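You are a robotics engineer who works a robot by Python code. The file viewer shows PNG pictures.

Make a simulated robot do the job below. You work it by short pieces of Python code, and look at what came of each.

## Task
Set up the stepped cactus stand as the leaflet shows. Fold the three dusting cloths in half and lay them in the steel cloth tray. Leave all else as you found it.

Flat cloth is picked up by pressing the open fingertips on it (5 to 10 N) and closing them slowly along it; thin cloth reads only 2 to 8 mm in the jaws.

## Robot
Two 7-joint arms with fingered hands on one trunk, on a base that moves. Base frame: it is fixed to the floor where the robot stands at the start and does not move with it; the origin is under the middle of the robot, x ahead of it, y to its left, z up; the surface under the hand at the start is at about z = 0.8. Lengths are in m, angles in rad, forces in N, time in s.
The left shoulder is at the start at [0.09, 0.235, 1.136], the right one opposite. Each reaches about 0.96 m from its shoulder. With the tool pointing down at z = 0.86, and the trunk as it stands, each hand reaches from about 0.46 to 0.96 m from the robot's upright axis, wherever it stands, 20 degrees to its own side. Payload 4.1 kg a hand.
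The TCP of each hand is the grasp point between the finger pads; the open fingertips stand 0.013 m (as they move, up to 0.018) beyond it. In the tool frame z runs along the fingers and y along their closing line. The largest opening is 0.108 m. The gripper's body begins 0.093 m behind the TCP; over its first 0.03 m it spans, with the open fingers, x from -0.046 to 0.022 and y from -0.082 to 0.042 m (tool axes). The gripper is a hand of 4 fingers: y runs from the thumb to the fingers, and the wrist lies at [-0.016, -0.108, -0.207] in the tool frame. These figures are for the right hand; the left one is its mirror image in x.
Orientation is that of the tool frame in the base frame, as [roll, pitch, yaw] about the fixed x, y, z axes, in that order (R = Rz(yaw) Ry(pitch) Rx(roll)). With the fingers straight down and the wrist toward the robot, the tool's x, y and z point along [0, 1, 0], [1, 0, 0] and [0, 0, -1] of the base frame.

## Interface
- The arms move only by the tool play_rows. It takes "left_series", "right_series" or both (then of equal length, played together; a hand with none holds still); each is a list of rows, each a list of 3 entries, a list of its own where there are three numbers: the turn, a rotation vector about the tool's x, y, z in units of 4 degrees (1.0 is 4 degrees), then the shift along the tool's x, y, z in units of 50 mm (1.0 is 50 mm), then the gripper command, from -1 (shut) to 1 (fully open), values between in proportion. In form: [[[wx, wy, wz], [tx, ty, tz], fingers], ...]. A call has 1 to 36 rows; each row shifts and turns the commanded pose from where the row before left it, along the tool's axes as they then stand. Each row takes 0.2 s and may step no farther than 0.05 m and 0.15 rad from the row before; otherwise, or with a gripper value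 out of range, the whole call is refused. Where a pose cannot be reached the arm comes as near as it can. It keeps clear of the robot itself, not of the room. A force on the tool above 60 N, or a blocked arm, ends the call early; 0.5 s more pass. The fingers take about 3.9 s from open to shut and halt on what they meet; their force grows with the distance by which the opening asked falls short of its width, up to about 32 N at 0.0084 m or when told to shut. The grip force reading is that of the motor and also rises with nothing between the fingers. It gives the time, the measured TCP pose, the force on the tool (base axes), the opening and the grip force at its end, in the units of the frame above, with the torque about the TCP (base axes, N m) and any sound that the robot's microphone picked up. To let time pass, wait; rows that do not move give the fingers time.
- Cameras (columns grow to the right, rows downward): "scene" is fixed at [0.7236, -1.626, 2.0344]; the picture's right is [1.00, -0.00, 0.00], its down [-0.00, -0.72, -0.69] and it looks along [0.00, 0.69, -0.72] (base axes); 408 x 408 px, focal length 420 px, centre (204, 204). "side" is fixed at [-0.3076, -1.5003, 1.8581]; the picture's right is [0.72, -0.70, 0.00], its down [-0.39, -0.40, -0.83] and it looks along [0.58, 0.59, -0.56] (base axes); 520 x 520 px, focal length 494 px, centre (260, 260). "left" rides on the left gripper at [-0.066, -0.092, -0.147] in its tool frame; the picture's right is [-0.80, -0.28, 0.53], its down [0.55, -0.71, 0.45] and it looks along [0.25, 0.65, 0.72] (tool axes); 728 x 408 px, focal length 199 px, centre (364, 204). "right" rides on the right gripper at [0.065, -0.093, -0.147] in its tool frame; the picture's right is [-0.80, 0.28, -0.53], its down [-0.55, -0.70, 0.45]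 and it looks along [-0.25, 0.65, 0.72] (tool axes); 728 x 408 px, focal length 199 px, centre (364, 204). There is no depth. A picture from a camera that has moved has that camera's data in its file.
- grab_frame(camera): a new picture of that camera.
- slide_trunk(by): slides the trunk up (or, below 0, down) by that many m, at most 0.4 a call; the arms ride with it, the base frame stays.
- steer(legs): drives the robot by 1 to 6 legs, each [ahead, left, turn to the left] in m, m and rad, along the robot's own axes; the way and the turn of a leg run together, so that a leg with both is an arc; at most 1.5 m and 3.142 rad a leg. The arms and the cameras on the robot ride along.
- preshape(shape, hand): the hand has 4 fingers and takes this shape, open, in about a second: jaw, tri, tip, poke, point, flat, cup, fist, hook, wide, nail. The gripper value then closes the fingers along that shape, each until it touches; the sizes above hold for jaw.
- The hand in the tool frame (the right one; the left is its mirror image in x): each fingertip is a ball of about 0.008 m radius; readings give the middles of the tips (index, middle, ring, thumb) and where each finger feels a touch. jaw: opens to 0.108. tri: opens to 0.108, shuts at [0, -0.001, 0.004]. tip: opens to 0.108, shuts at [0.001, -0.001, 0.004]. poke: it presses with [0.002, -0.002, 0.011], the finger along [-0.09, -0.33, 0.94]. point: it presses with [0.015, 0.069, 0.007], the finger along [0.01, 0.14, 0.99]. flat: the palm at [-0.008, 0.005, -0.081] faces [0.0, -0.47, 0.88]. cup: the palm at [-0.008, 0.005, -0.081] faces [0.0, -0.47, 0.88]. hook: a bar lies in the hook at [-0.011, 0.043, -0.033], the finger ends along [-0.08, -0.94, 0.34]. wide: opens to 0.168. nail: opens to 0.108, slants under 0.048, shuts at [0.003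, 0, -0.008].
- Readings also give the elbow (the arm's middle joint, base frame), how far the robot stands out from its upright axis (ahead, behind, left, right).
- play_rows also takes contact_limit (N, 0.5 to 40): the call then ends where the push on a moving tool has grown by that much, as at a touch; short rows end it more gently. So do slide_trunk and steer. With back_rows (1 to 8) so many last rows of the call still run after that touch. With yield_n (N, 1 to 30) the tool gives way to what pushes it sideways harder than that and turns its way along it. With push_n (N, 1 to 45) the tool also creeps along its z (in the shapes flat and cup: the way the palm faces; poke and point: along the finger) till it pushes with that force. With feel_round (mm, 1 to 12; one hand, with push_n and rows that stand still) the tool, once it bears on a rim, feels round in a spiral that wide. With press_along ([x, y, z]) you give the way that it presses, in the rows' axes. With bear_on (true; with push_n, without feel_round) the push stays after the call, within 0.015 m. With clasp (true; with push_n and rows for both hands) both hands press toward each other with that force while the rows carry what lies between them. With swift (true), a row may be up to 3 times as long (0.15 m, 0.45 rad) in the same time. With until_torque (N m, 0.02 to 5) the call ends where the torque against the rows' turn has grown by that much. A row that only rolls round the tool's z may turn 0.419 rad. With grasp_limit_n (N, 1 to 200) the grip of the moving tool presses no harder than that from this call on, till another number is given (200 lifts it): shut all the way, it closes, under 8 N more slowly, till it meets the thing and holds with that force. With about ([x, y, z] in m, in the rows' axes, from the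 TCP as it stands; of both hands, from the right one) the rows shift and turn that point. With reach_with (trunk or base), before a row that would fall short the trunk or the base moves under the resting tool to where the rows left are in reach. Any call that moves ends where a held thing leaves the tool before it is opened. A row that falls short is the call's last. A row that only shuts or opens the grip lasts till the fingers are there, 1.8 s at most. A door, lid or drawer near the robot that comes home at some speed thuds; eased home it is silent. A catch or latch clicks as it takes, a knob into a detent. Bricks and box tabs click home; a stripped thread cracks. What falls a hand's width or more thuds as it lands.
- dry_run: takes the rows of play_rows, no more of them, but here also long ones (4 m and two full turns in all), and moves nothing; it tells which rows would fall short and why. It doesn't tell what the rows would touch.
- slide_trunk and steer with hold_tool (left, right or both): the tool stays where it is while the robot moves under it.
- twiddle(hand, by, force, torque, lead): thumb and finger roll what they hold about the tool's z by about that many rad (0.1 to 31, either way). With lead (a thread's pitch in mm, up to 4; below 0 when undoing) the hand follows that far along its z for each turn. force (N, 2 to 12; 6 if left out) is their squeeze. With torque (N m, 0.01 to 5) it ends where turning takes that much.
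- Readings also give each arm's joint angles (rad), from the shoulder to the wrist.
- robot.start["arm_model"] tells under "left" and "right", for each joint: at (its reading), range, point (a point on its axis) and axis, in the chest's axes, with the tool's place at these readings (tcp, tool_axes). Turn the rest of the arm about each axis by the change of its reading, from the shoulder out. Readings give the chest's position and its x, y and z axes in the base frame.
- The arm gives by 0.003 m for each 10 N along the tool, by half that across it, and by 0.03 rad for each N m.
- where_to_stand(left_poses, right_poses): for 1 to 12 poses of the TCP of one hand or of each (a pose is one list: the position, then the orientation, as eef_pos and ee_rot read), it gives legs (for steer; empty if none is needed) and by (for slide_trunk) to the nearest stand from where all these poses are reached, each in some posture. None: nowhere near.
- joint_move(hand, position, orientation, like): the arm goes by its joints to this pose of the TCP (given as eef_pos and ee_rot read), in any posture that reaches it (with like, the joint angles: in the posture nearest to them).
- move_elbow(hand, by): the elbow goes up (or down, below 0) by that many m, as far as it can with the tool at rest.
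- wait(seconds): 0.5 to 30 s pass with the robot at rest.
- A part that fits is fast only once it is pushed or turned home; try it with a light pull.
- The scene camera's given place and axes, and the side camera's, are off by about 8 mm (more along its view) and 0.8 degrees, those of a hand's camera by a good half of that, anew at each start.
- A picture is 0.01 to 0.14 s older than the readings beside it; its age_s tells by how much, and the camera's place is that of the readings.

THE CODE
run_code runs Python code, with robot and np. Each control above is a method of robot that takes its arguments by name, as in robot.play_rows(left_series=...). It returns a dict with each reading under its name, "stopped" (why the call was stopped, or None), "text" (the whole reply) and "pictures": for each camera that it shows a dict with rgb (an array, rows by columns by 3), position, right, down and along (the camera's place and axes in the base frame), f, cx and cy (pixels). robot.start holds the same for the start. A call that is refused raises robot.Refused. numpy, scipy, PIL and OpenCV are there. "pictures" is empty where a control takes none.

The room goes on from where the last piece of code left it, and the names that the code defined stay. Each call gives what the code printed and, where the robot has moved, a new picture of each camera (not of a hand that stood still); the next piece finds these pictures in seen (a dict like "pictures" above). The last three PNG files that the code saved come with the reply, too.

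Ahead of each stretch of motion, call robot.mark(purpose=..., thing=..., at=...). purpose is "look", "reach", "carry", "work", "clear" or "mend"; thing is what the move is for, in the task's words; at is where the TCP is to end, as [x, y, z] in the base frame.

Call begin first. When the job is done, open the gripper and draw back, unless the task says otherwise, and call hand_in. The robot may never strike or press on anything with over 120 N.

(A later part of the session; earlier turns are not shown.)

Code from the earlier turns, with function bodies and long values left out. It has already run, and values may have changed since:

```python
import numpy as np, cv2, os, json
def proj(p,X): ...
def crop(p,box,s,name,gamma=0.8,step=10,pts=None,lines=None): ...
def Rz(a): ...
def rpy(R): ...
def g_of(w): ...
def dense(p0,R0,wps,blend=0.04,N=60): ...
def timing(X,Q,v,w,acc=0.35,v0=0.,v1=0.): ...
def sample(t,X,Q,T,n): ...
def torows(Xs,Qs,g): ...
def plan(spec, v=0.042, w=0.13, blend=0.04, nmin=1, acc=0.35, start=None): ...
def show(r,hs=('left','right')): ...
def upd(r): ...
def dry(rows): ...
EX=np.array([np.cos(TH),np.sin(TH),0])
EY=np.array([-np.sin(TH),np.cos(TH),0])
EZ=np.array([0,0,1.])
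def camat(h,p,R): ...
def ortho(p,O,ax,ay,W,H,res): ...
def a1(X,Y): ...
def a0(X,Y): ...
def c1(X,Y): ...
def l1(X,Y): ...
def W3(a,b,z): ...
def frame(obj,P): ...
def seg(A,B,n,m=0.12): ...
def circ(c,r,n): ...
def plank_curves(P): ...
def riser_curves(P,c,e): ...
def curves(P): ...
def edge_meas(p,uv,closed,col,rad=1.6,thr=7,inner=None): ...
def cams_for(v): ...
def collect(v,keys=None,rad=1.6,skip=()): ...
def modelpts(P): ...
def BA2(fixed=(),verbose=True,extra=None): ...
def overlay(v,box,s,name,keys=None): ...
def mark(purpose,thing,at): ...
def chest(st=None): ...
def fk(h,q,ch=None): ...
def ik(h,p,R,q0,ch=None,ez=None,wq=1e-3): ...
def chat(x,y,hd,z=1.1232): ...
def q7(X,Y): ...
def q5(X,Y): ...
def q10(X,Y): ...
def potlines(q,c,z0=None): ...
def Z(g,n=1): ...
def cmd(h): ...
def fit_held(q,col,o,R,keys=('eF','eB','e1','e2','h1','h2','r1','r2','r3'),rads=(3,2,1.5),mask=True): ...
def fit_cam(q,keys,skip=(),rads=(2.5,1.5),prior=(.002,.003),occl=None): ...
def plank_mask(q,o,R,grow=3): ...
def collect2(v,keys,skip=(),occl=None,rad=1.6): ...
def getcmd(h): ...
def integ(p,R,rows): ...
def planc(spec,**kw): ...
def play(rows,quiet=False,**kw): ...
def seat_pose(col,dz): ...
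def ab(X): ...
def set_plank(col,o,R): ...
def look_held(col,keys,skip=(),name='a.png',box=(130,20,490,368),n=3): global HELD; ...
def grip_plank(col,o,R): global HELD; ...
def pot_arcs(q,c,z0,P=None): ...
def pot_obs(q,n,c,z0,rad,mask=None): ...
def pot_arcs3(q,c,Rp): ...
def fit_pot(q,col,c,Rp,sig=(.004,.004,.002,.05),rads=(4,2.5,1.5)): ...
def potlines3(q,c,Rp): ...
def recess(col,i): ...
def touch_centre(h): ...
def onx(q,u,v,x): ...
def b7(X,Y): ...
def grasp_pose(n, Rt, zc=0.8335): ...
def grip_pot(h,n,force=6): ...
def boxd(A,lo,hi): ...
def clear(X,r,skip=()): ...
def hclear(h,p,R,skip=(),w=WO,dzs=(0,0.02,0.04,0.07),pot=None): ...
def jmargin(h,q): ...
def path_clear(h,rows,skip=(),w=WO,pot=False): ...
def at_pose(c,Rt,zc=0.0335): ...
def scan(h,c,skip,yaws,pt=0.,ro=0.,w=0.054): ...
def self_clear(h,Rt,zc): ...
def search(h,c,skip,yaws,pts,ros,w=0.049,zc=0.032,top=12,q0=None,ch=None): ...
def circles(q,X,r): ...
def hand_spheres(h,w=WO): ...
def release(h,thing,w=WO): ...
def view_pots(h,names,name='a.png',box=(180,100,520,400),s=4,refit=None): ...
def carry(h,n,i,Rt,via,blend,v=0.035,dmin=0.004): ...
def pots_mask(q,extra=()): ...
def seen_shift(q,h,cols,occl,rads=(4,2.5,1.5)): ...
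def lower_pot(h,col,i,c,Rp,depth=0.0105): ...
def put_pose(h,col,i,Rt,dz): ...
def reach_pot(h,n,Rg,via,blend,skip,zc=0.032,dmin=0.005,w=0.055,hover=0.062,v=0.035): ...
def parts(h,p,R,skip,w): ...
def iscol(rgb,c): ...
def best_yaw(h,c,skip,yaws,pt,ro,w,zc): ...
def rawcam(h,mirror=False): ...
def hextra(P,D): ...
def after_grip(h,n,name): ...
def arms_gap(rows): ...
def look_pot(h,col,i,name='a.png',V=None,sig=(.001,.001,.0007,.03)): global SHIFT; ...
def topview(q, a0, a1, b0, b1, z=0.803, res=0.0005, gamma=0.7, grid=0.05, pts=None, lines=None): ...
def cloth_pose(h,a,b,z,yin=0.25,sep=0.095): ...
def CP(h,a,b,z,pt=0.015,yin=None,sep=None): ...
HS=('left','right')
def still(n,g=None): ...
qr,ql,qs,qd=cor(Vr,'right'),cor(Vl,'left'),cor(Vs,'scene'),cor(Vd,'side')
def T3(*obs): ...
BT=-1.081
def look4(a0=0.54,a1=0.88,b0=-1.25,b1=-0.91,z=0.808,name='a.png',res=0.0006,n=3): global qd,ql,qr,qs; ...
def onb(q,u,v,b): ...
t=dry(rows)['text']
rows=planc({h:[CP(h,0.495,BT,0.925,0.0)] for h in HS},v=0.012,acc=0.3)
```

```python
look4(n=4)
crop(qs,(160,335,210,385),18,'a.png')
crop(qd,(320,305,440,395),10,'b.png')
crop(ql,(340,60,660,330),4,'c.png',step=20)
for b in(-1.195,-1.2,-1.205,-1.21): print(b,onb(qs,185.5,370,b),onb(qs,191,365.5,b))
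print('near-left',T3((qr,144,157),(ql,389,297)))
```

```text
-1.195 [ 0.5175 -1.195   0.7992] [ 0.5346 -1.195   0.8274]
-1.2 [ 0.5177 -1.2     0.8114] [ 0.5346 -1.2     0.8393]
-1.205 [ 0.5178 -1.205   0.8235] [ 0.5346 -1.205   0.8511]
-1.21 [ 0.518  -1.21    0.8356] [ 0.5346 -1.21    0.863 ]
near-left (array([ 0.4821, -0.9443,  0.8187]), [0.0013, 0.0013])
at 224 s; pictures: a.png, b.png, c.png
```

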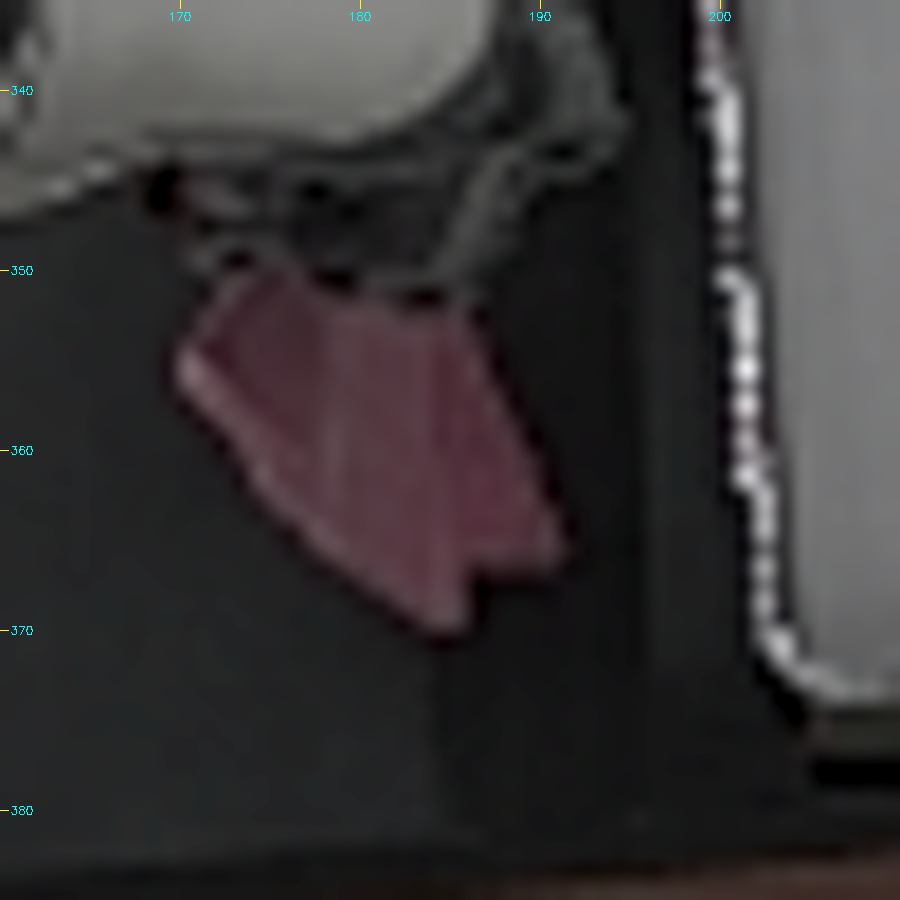

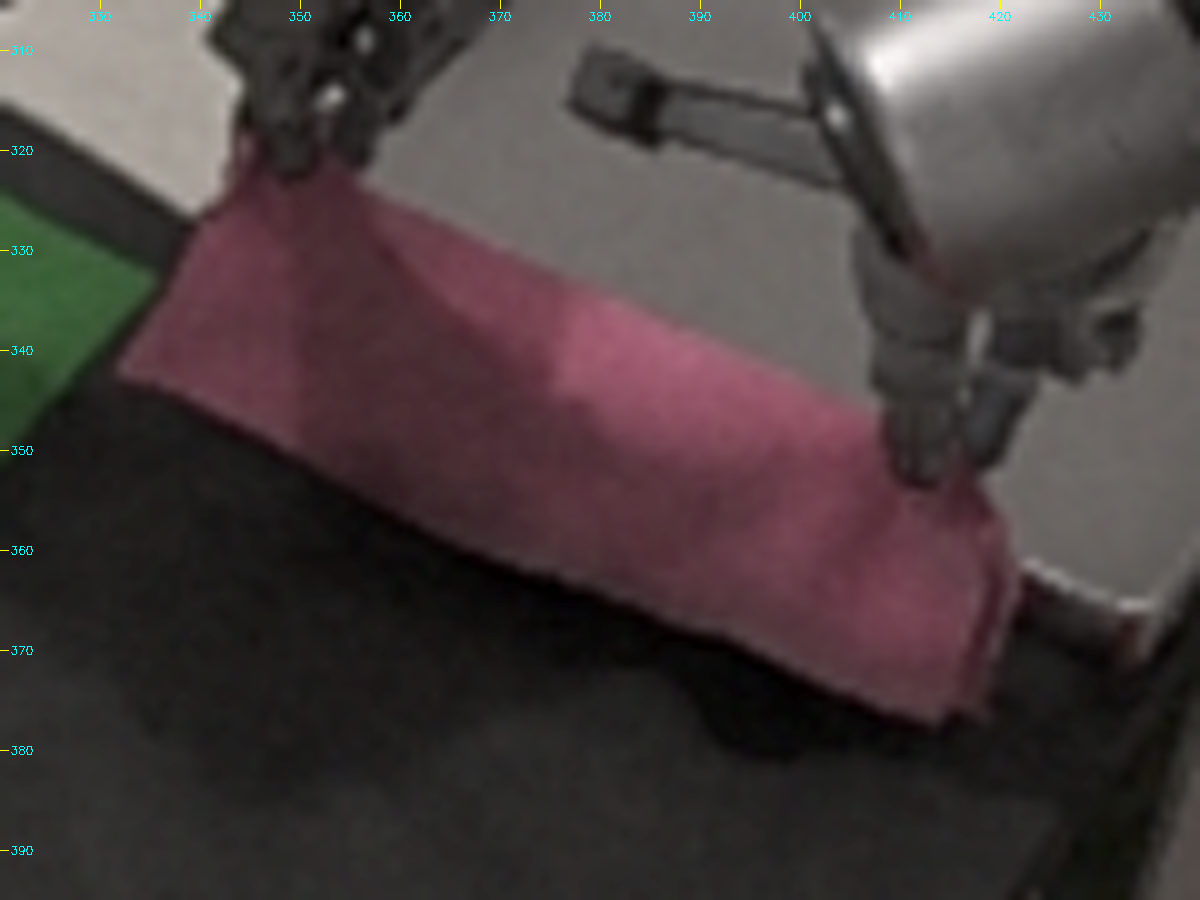

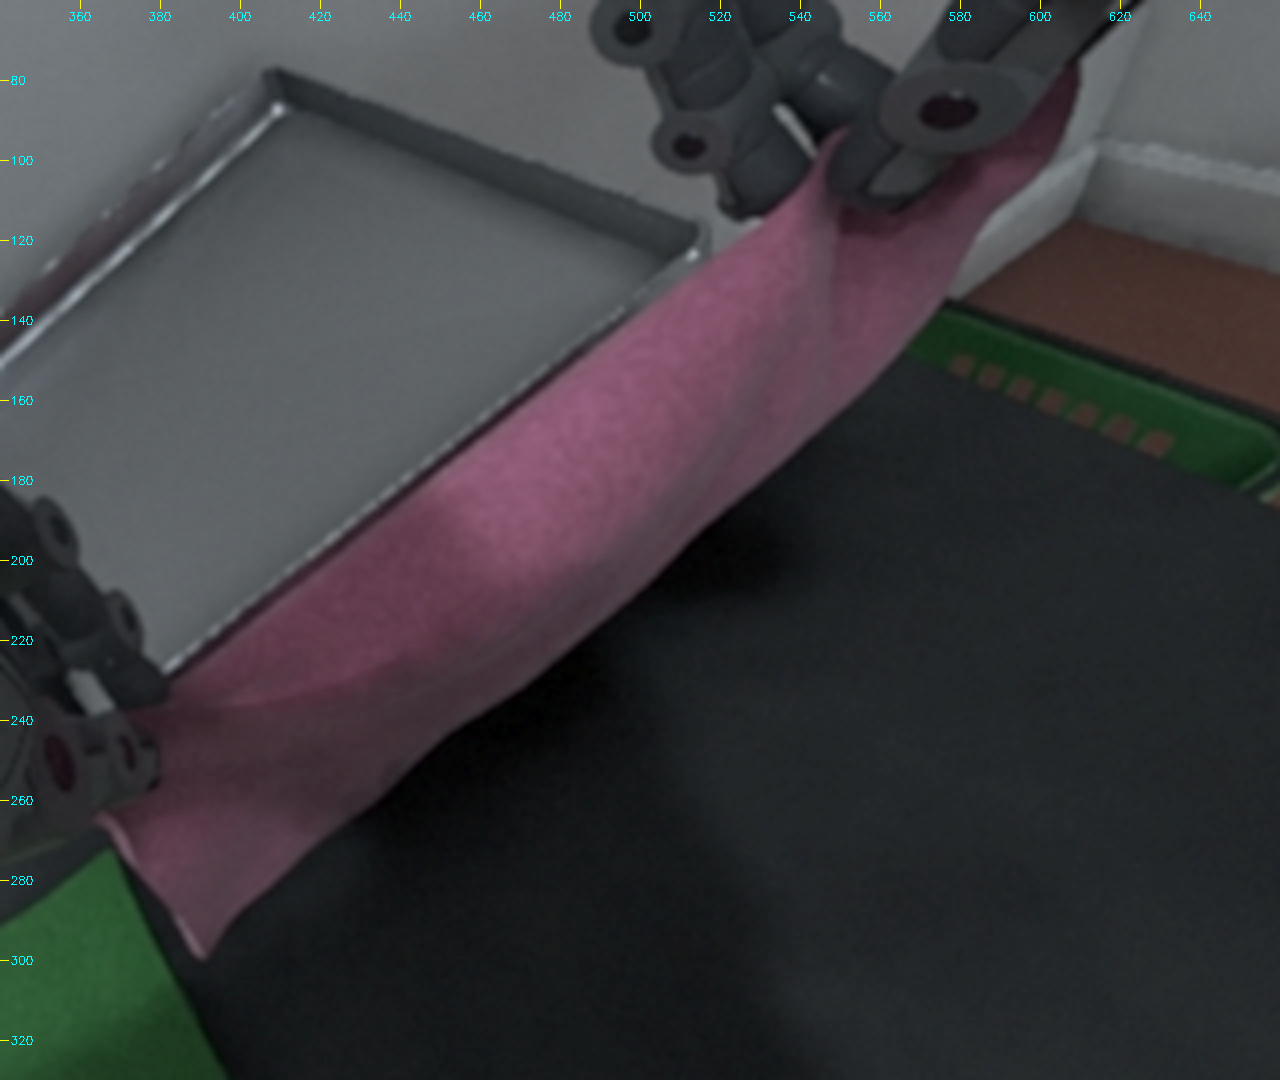

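```python
print(T3((qs,185.5,370),(qd,414,377.5)),T3((qs,191,365.5),(qd,419,377)))
rows=planc({h:[CP(h,a,BT,z,p_) for a,z,p_ in [(0.53,0.965,0.05),(0.77,0.96,0.35),(0.80,0.94,0.4)]] for h in HS},v=0.018,blend=0.03,acc=0.2,w=0.1)
t=dry(rows)['text']; arms_gap(rows)
for h in HS: path_clear(h,rows,w=0.008)
if 'every row' in t:
    mark('carry','pink dusting cloth',CP('right',0.69,BT,0.828)[0])
    r=play(rows)
    look4(n=2)
    crop(qs,(240,290,320,380),10,'a.png')
```

```text
(array([ 0.5181, -1.1919,  0.8021]), [0.004, 0.004]) (array([ 0.5336, -1.1915,  0.8026]), [0.0065, 0.0065])
22 rows: every row is in reach
left fingertips at the last pose, as now bent (base frame): [[0.916, -0.9, 0.939], [0.917, -0.879, 0.94], [0.875, -0.862, 1.004], [0.901, -0.891, 0.935]]
right fingertips at the last pose, as now bent (base frame): [[0.937, -1.067, 0.94], [0.939, -1.086, 0.94], [0.903, -1.112, 1.003], [0.924, -1.077, 0.936]]
arm centre-line gap 0.19 {'left': array([ 1.32,  0.39, -1.21,  1.12,  0.42, -0.92,  1.21]), 'right': array([ 1.09,  0.65, -0.56,  1.06, -2.44,  0.84, -2.8 ])}
path clearance (0.0175, 'wall', 21)
path clearance (0.0175, 'wall', 21)
t 229.1 stopped: None
  left [ 0.9065 -0.8889  0.9401] [ 2.747 -0.002  1.563] F [-1.3, -1.8, -0.6] T [0.0, -0.23, 0.09] w 0.0018 gf 19.9
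  right [ 0.9278 -1.078   0.9387] [2.745 0.    1.806] F [-0.4, 1.4, 0.1] T [0.08, -0.09, -0.1] w 0.0046 gf 19.8
   > left joints allow a turn about the tool's z of: [0.698, -1.047]
   > right joints allow a turn about the tool's z of: [1.571, -0.175]
at 229 s; pictures: scene, right, left, side, a.png
```

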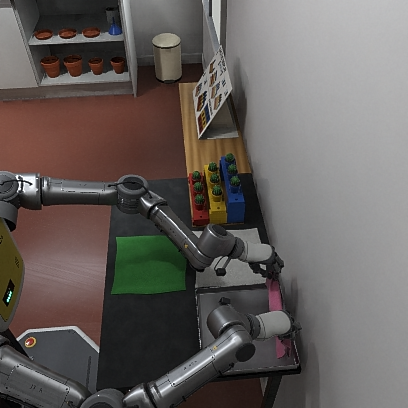

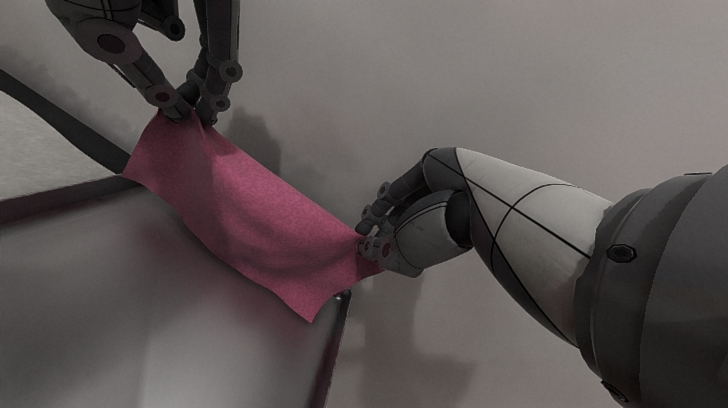

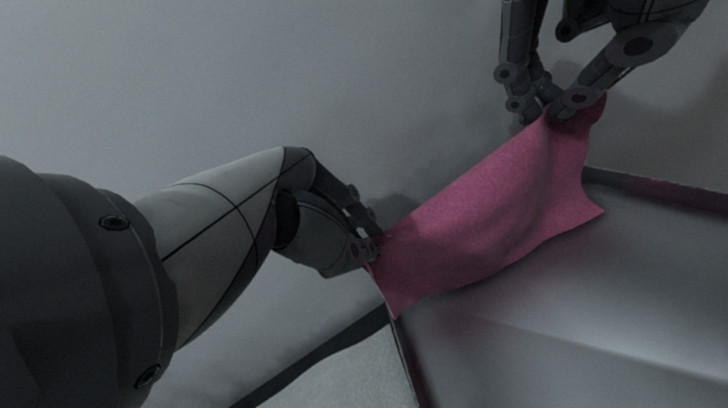

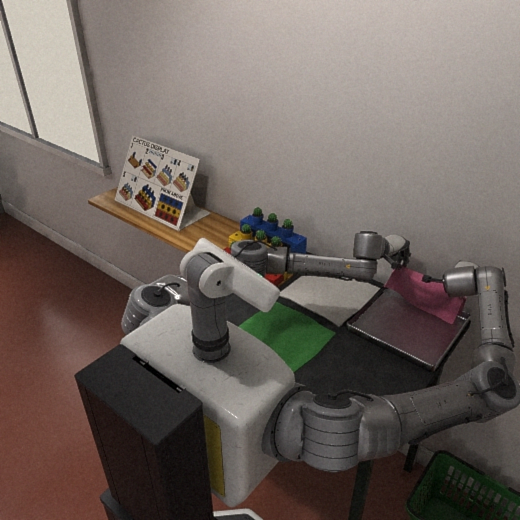

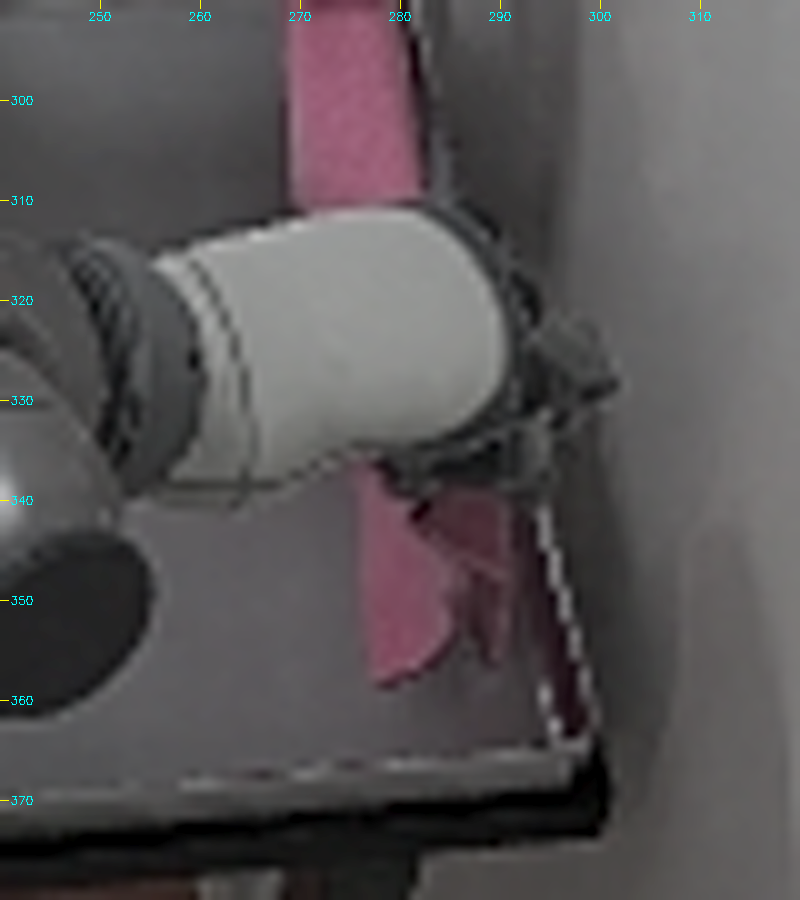

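```python
look4(n=2)
print('near-right',T3((qr,311,323),(ql,604,212),(qs,277.5,358.5)))
print('near-left',T3((qr,121,174),(ql,394,321)))
for b in(-1.195,-1.2,-1.205): print(onb(qs,289.3,357,b))
crop(qr,(100,80,420,350),4,'a.png',step=20)
crop(ql,(340,70,660,340),4,'b.png',step=20)
def pinkmask(q):
    im=cv2.GaussianBlur(q['rgb'].astype(np.float32),(0,0),0.7); return (im[...,0]-im[...,1])/(im.sum(-1)+1)
# space carving of the hanging near layer's lowest edge
def carve(qs_,b,arange,zrange,th=0.1):
    A,Zz=np.meshgrid(arange,zrange); X=A[...,None]*EX+b*EY+Zz[...,None]*EZ; ok=np.ones(A.shape,bool)
    for q in qs_:
        uv=proj(q,X.reshape(-1,3)); m=pinkmask(q)
        ok&=(cv2.remap(m,uv[:,0].reshape(A.shape).astype(np.float32),uv[:,1].reshape(A.shape).astype(np.float32),cv2.INTER_LINEAR)>th)
    return A,Zz,ok
for b in(-1.0,-1.04,-1.08,-1.12,-1.16):
    A,Zz,ok=carve([qr,ql,qd],b,np.arange(0.76,0.83,0.002),np.arange(0.8,0.93,0.002),0.13)
    print(b,[(round(a,3),round(Zz[:,i][ok[:,i]].min(),3)) for i,a in enumerate(A[0]) if ok[:,i].any() and i%5==0])
```

```text
near-right (array([ 0.7936, -1.1896,  0.8061]), [0.0013, 0.0011, 0.0003])
near-left (array([ 0.8006, -0.9444,  0.8346]), [0.0011, 0.0011])
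[ 0.8257 -1.195   0.8225]
[ 0.8228 -1.2     0.8344]
[ 0.8199 -1.205   0.8463]
-1.0 [(np.float64(0.76), np.float64(0.898)), (np.float64(0.77), np.float64(0.884)), (np.float64(0.78), np.float64(0.868)), (np.float64(0.79), np.float64(0.854)), (np.float64(0.8), np.float64(0.84)), (np.float64(0.81), np.float64(0.826)), (np.float64(0.82), np.float64(0.814))]
-1.04 [(np.float64(0.76), np.float64(0.888)), (np.float64(0.77), np.float64(0.868)), (np.float64(0.78), np.float64(0.85)), (np.float64(0.79), np.float64(0.834)), (np.float64(0.8), np.float64(0.818)), (np.float64(0.81), np.float64(0.804)), (np.float64(0.82), np.float64(0.8))]
-1.08 [(np.float64(0.76), np.float64(0.87)), (np.float64(0.77), np.float64(0.856)), (np.float64(0.78), np.float64(0.84)), (np.float64(0.79), np.float64(0.826)), (np.float64(0.8), np.float64(0.812)), (np.float64(0.81), np.float64(0.8)), (np.float64(0.82), np.float64(0.804))]
-1.12 [(np.float64(0.76), np.float64(0.868)), (np.float64(0.77), np.float64(0.854)), (np.float64(0.78), np.float64(0.838)), (np.float64(0.79), np.float64(0.824)), (np.float64(0.8), np.float64(0.808)), (np.float64(0.81), np.float64(0.8)), (np.float64(0.82), np.float64(0.822))]
-1.16 [(np.float64(0.77), np.float64(0.846)), (np.float64(0.78), np.float64(0.83)), (np.float64(0.79), np.float64(0.814)), (np.float64(0.8), np.float64(0.8)), (np.float64(0.81), np.float64(0.8)), (np.float64(0.82), np.float64(0.8))]
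at 229 s; pictures: a.png, b.png
```

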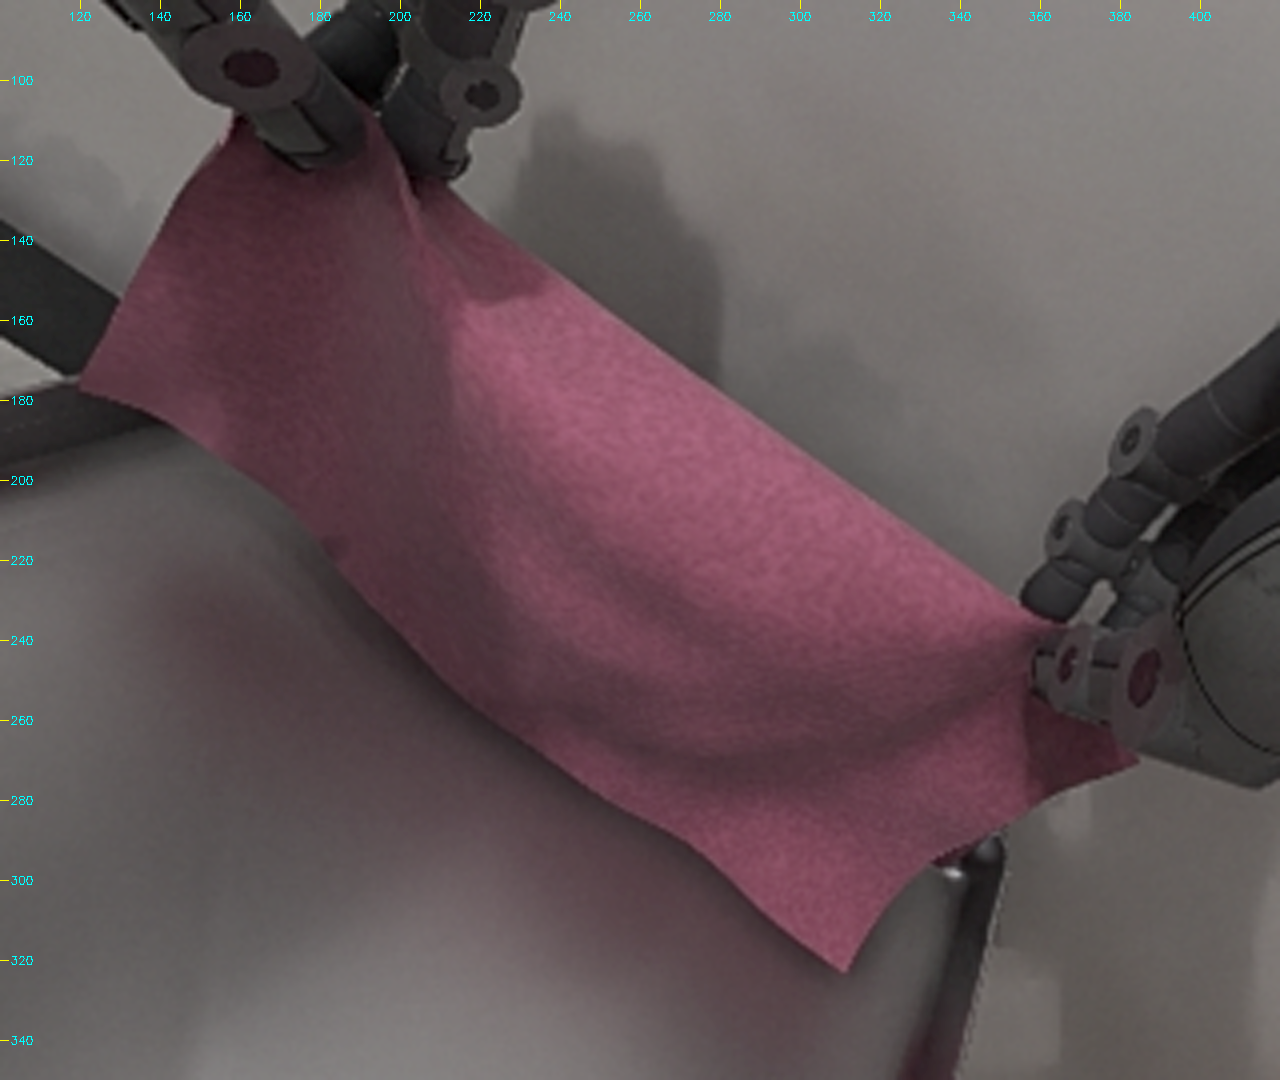

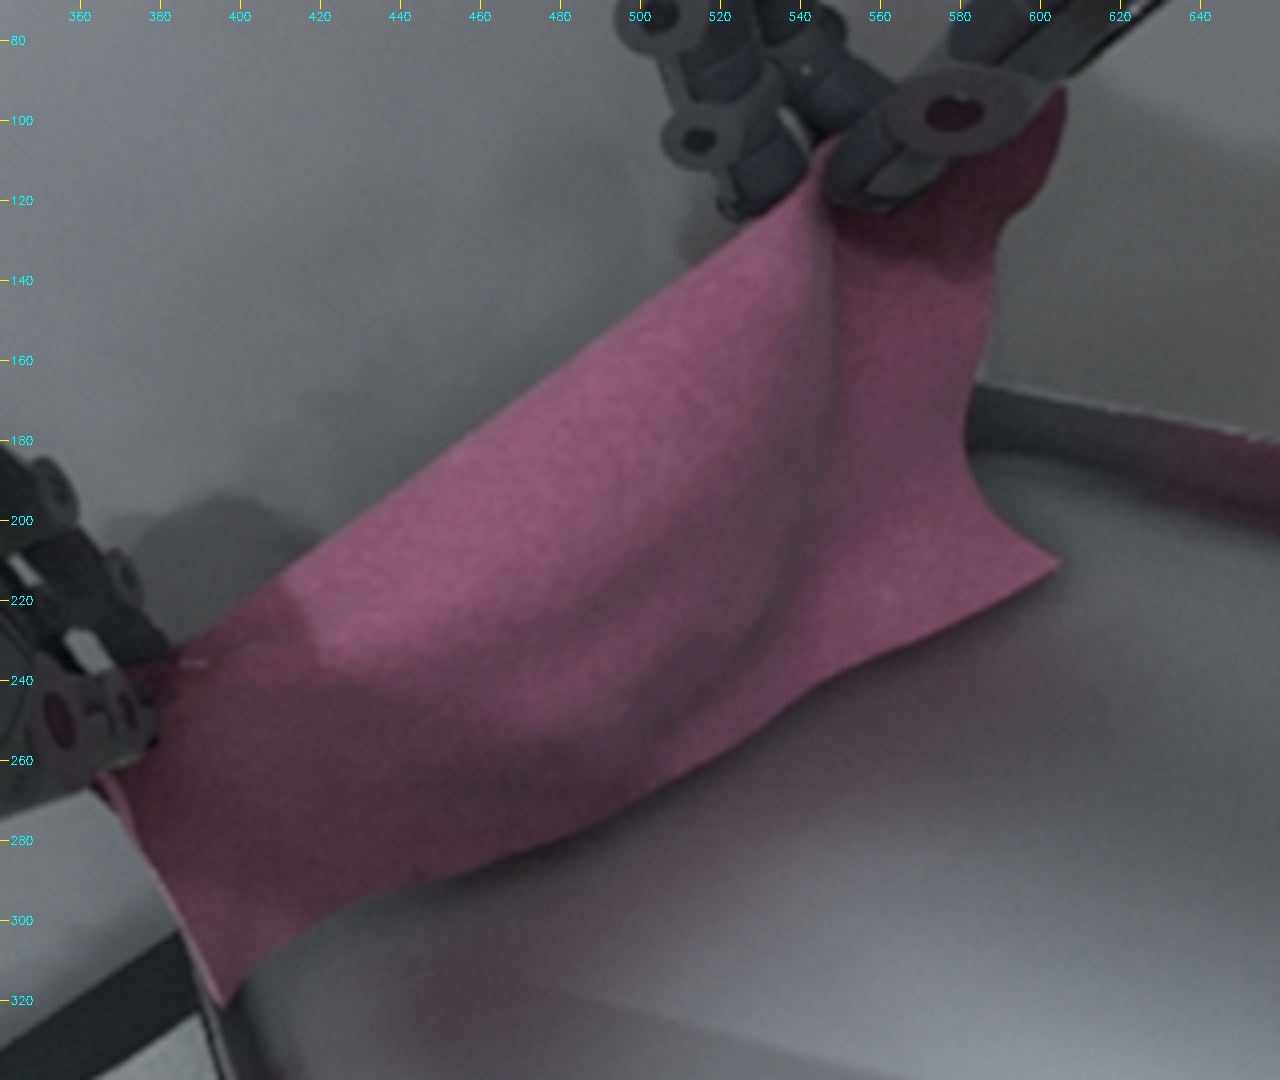

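```python
BT=-1.089
rows=planc({h:[CP(h,0.812,BT,0.968,0.45)] for h in HS},v=0.012,acc=0.4)
for h in HS: path_clear(h,rows,w=0.008)
r=play(rows)
look4(n=2)
crop(qs,(240,290,320,380),10,'a.png')
```

```text
path clearance (0.0082, 'wall', 4)
path clearance (0.0082, 'wall', 4)
t 231.0 stopped: None
  left [ 0.9194 -0.8958  0.9674] [ 2.697 -0.003  1.56 ] F [-1.0, -0.6, 0.3] T [-0.08, 0.06, 0.0] w 0.0018 gf 20.1
  right [ 0.9407 -1.0849  0.9669] [2.695 0.001 1.807] F [-0.4, 2.6, -1.0] T [-0.04, -0.03, -0.36] w 0.0037 gf 20.2
   > left joints allow a turn about the tool's z of: [0.698, -1.047]
   > right joints allow a turn about the tool's z of: [1.571, -0.175]
at 231 s; pictures: scene, right, left, side, a.png
```

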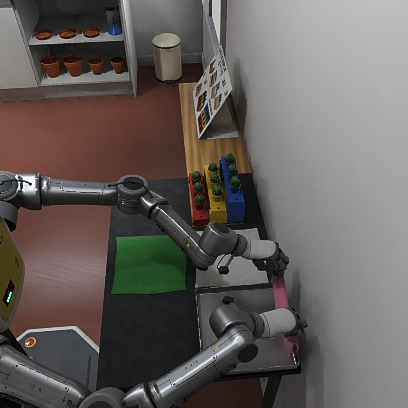

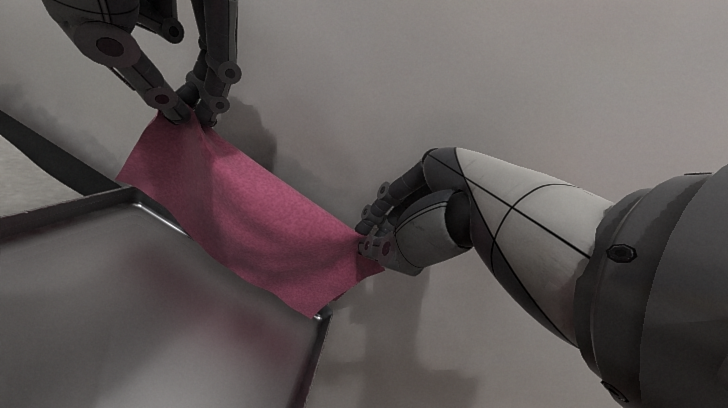

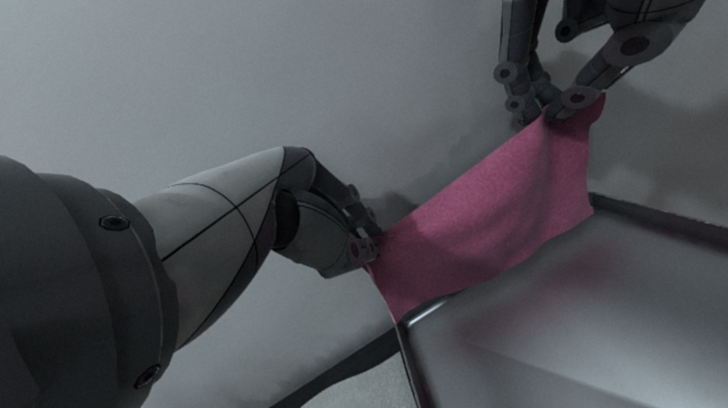

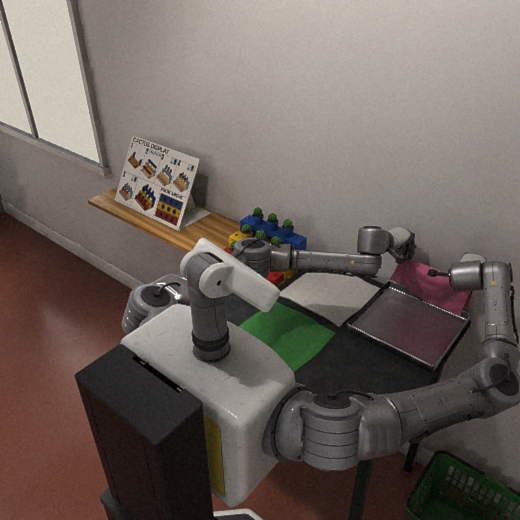

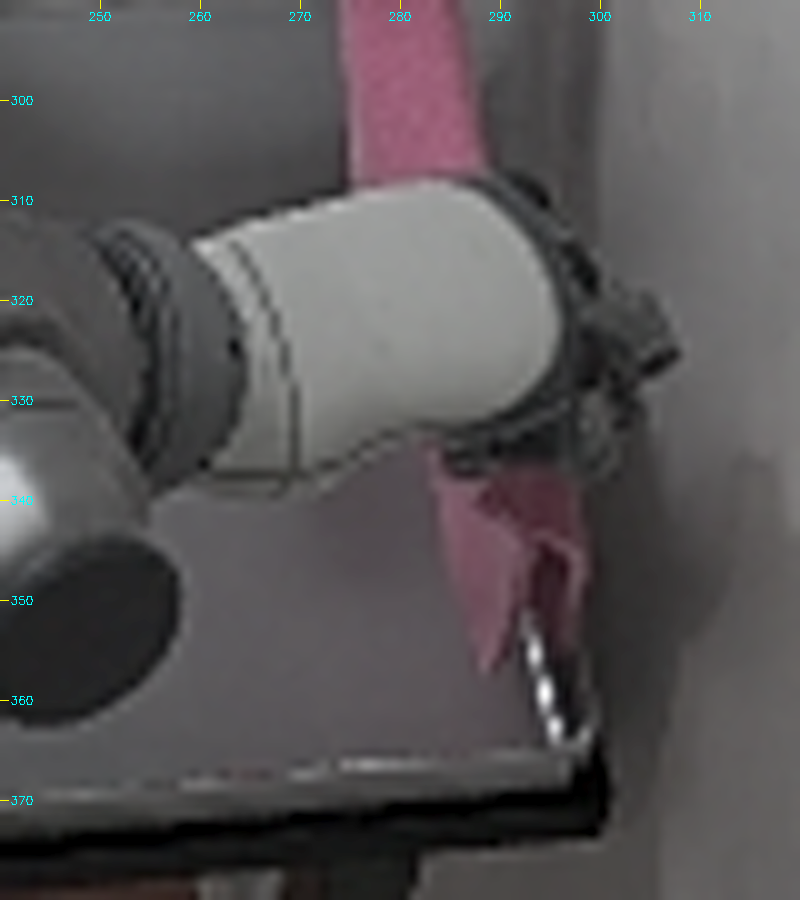

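```python
print('near-right',T3((qr,309,318),(ql,594,213),(qs,288.5,357.5)),'near-left',T3((qr,116,179),(ql,396,323)))
rows=planc({h:[CP(h,a,BT,z,p_) for a,z,p_ in [(0.755,0.94,0.48),(0.70,0.87,0.52),(0.668,0.829,0.55)]] for h in HS},v=0.03,blend=0.03,acc=0.6,w=0.1)
print([np.round(np.linalg.norm(x[1])*50) for x in rows['right_series']])
t=dry(rows)['text']
for h in HS: path_clear(h,rows,w=0.008)
if 'every row' in t:
    r=play(rows)
    look4(n=3)
    crop(qs,(200,270,320,385),8,'b.png')
```

```text
near-right (array([ 0.8221, -1.1973,  0.8261]), [0.0013, 0.001, 0.0004]) near-left (array([ 0.8127, -0.9554,  0.8628]), [0.0001, 0.0001])
[np.float64(13.0), np.float64(28.0), np.float64(30.0), np.float64(30.0), np.float64(30.0), np.float64(30.0), np.float64(28.0), np.float64(13.0)]
8 rows: every row is in reach
left fingertips at the last pose, as now bent (base frame): [[0.786, -0.922, 0.829], [0.786, -0.901, 0.831], [0.735, -0.885, 0.888], [0.772, -0.914, 0.825]]
right fingertips at the last pose, as now bent (base frame): [[0.807, -1.089, 0.831], [0.809, -1.109, 0.83], [0.764, -1.137, 0.887], [0.795, -1.1, 0.825]]
path clearance (0.011, 'top', 7)
path clearance (0.011, 'top', 7)
t 233.7 stopped: None
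  left [ 0.7759 -0.9121  0.8296] [ 2.592 -0.004  1.565] F [-1.4, 0.1, 0.6] T [-0.22, -0.2, 0.04] w 0.0018 gf 19.4
  right [ 0.7963 -1.101   0.8295] [2.595 0.001 1.8  ] F [0.2, 3.4, 0.5] T [-0.07, 0.17, -0.44] w 0.0035 gf 20.1
   > left joints allow a turn about the tool's z of: [4.538, -1.222]
   > right joints allow a turn about the tool's z of: [0.0, -0.524]
at 234 s; pictures: scene, right, left, side, a.png, b.png
```

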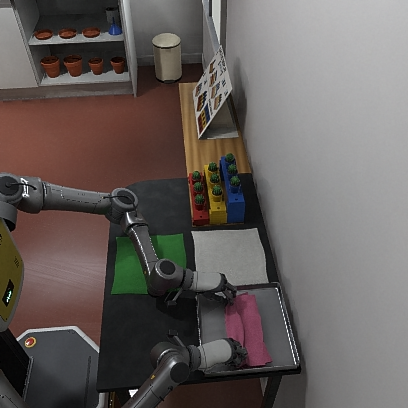

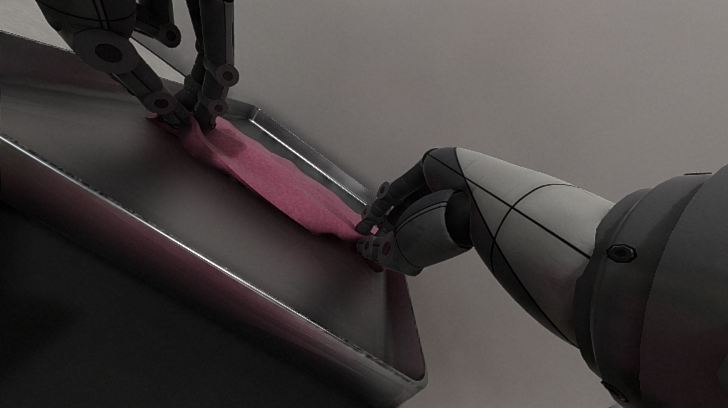

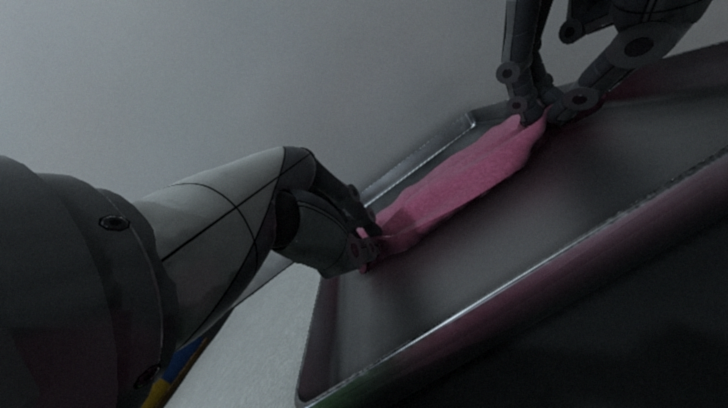

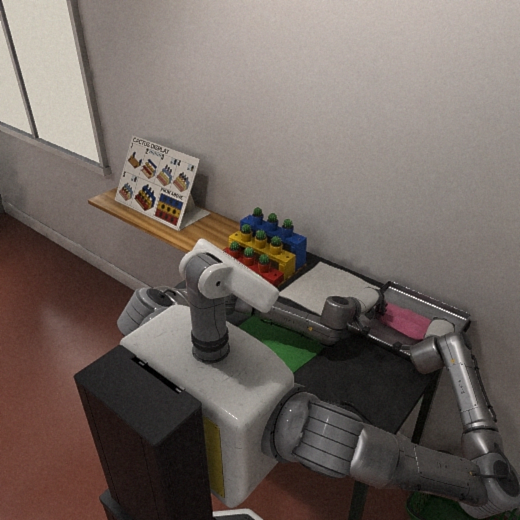

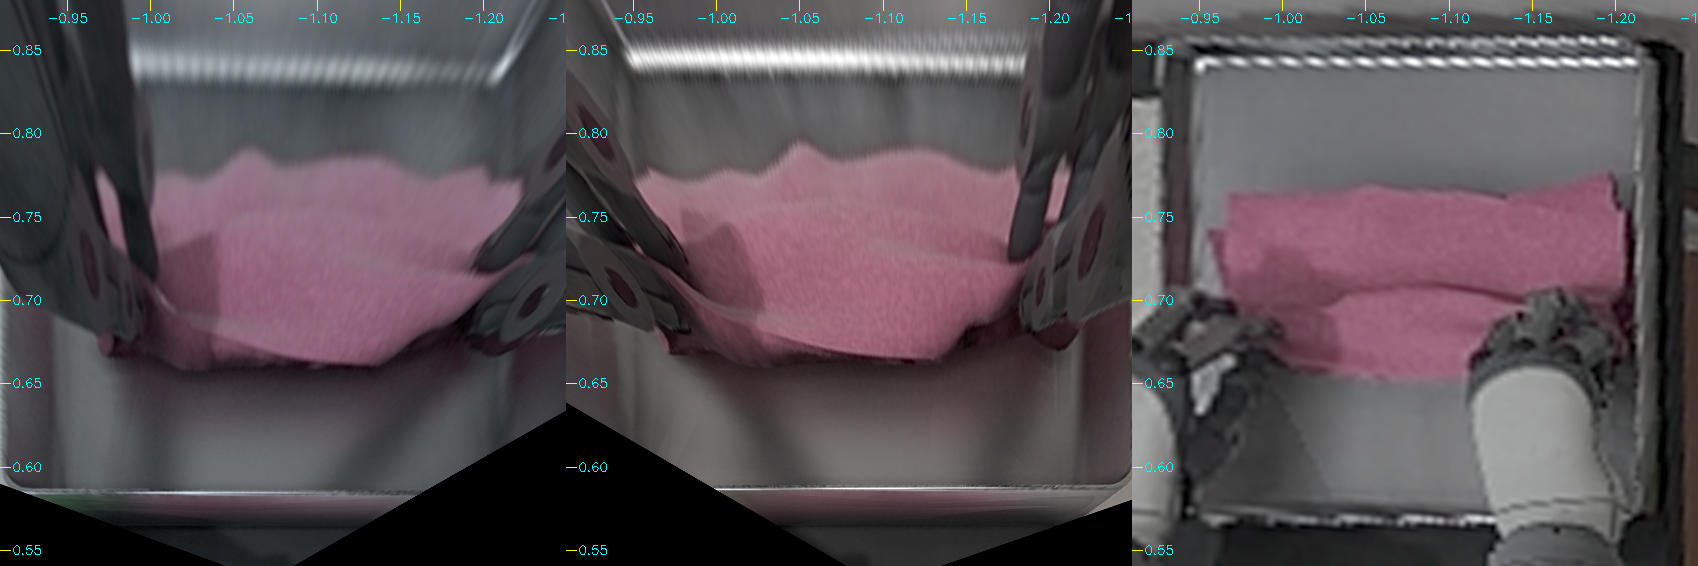

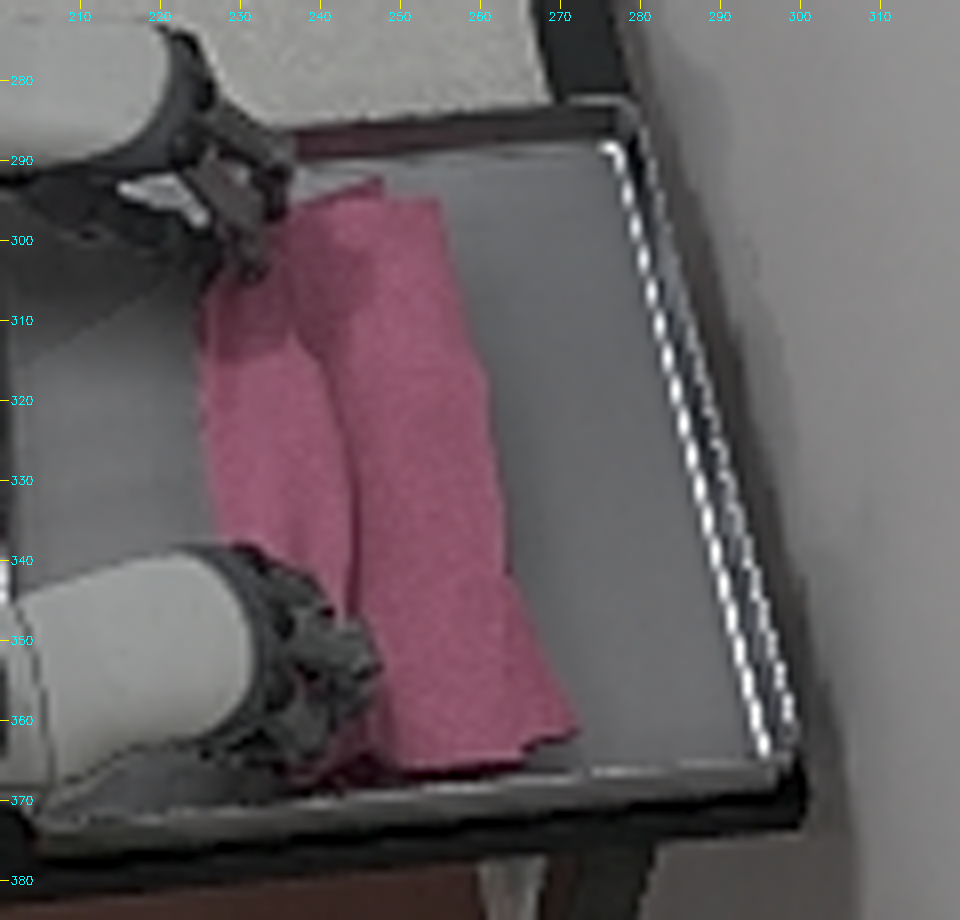

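```python
rows=planc({h:[CP(h,0.645,BT+0.003,0.827,0.5)] for h in HS},v=0.01,acc=0.5)
for h in HS: path_clear(h,rows,w=0.03)
r=play(rows)
mark('clear','pink dusting cloth',CP('right',0.61,BT,0.88)[0])
r=play(still(1,g_of(0.028)))
look4(n=3)
crop(qs,(200,270,320,385),8,'b.png')
```

```text
path clearance (0.0047, 'top', 3)
path clearance (0.0047, 'top', 3)
t 235.1 stopped: None
  left [ 0.7528 -0.9115  0.8275] [ 2.644 -0.004  1.563] F [-1.3, -0.9, 0.1] T [-0.08, -0.24, -0.03] w 0.0018 gf 20.2
  right [ 0.7738 -1.1008  0.8273] [2.642 0.001 1.8  ] F [1.9, 2.4, 0.0] T [0.04, 0.13, -0.18] w 0.0035 gf 19.6
   > left joints allow a turn about the tool's z of: [4.538, -1.222]
   > right joints allow a turn about the tool's z of: [0.0, -0.524]
t 236.5 stopped: None
  left [ 0.7528 -0.9113  0.8271] [ 2.646 -0.005  1.563] F [-0.6, 0.0, 0.0] T [0.04, -0.03, 0.06] w 0.0293 gf 0.0
  right [ 0.7738 -1.101   0.8273] [2.644 0.002 1.802] F [1.8, 1.4, 2.5] T [-0.12, 0.29, -0.25] w 0.0288 gf 0.0
   > right_touch: [-, -, -, [0.0031, -0.0251, 0.0129]]
   > left joints allow a turn about the tool's z of: [4.538, -1.222]
   > right joints allow a turn about the tool's z of: [0.0, -0.524]
at 237 s; pictures: scene, right, left, side, a.png, b.png
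```

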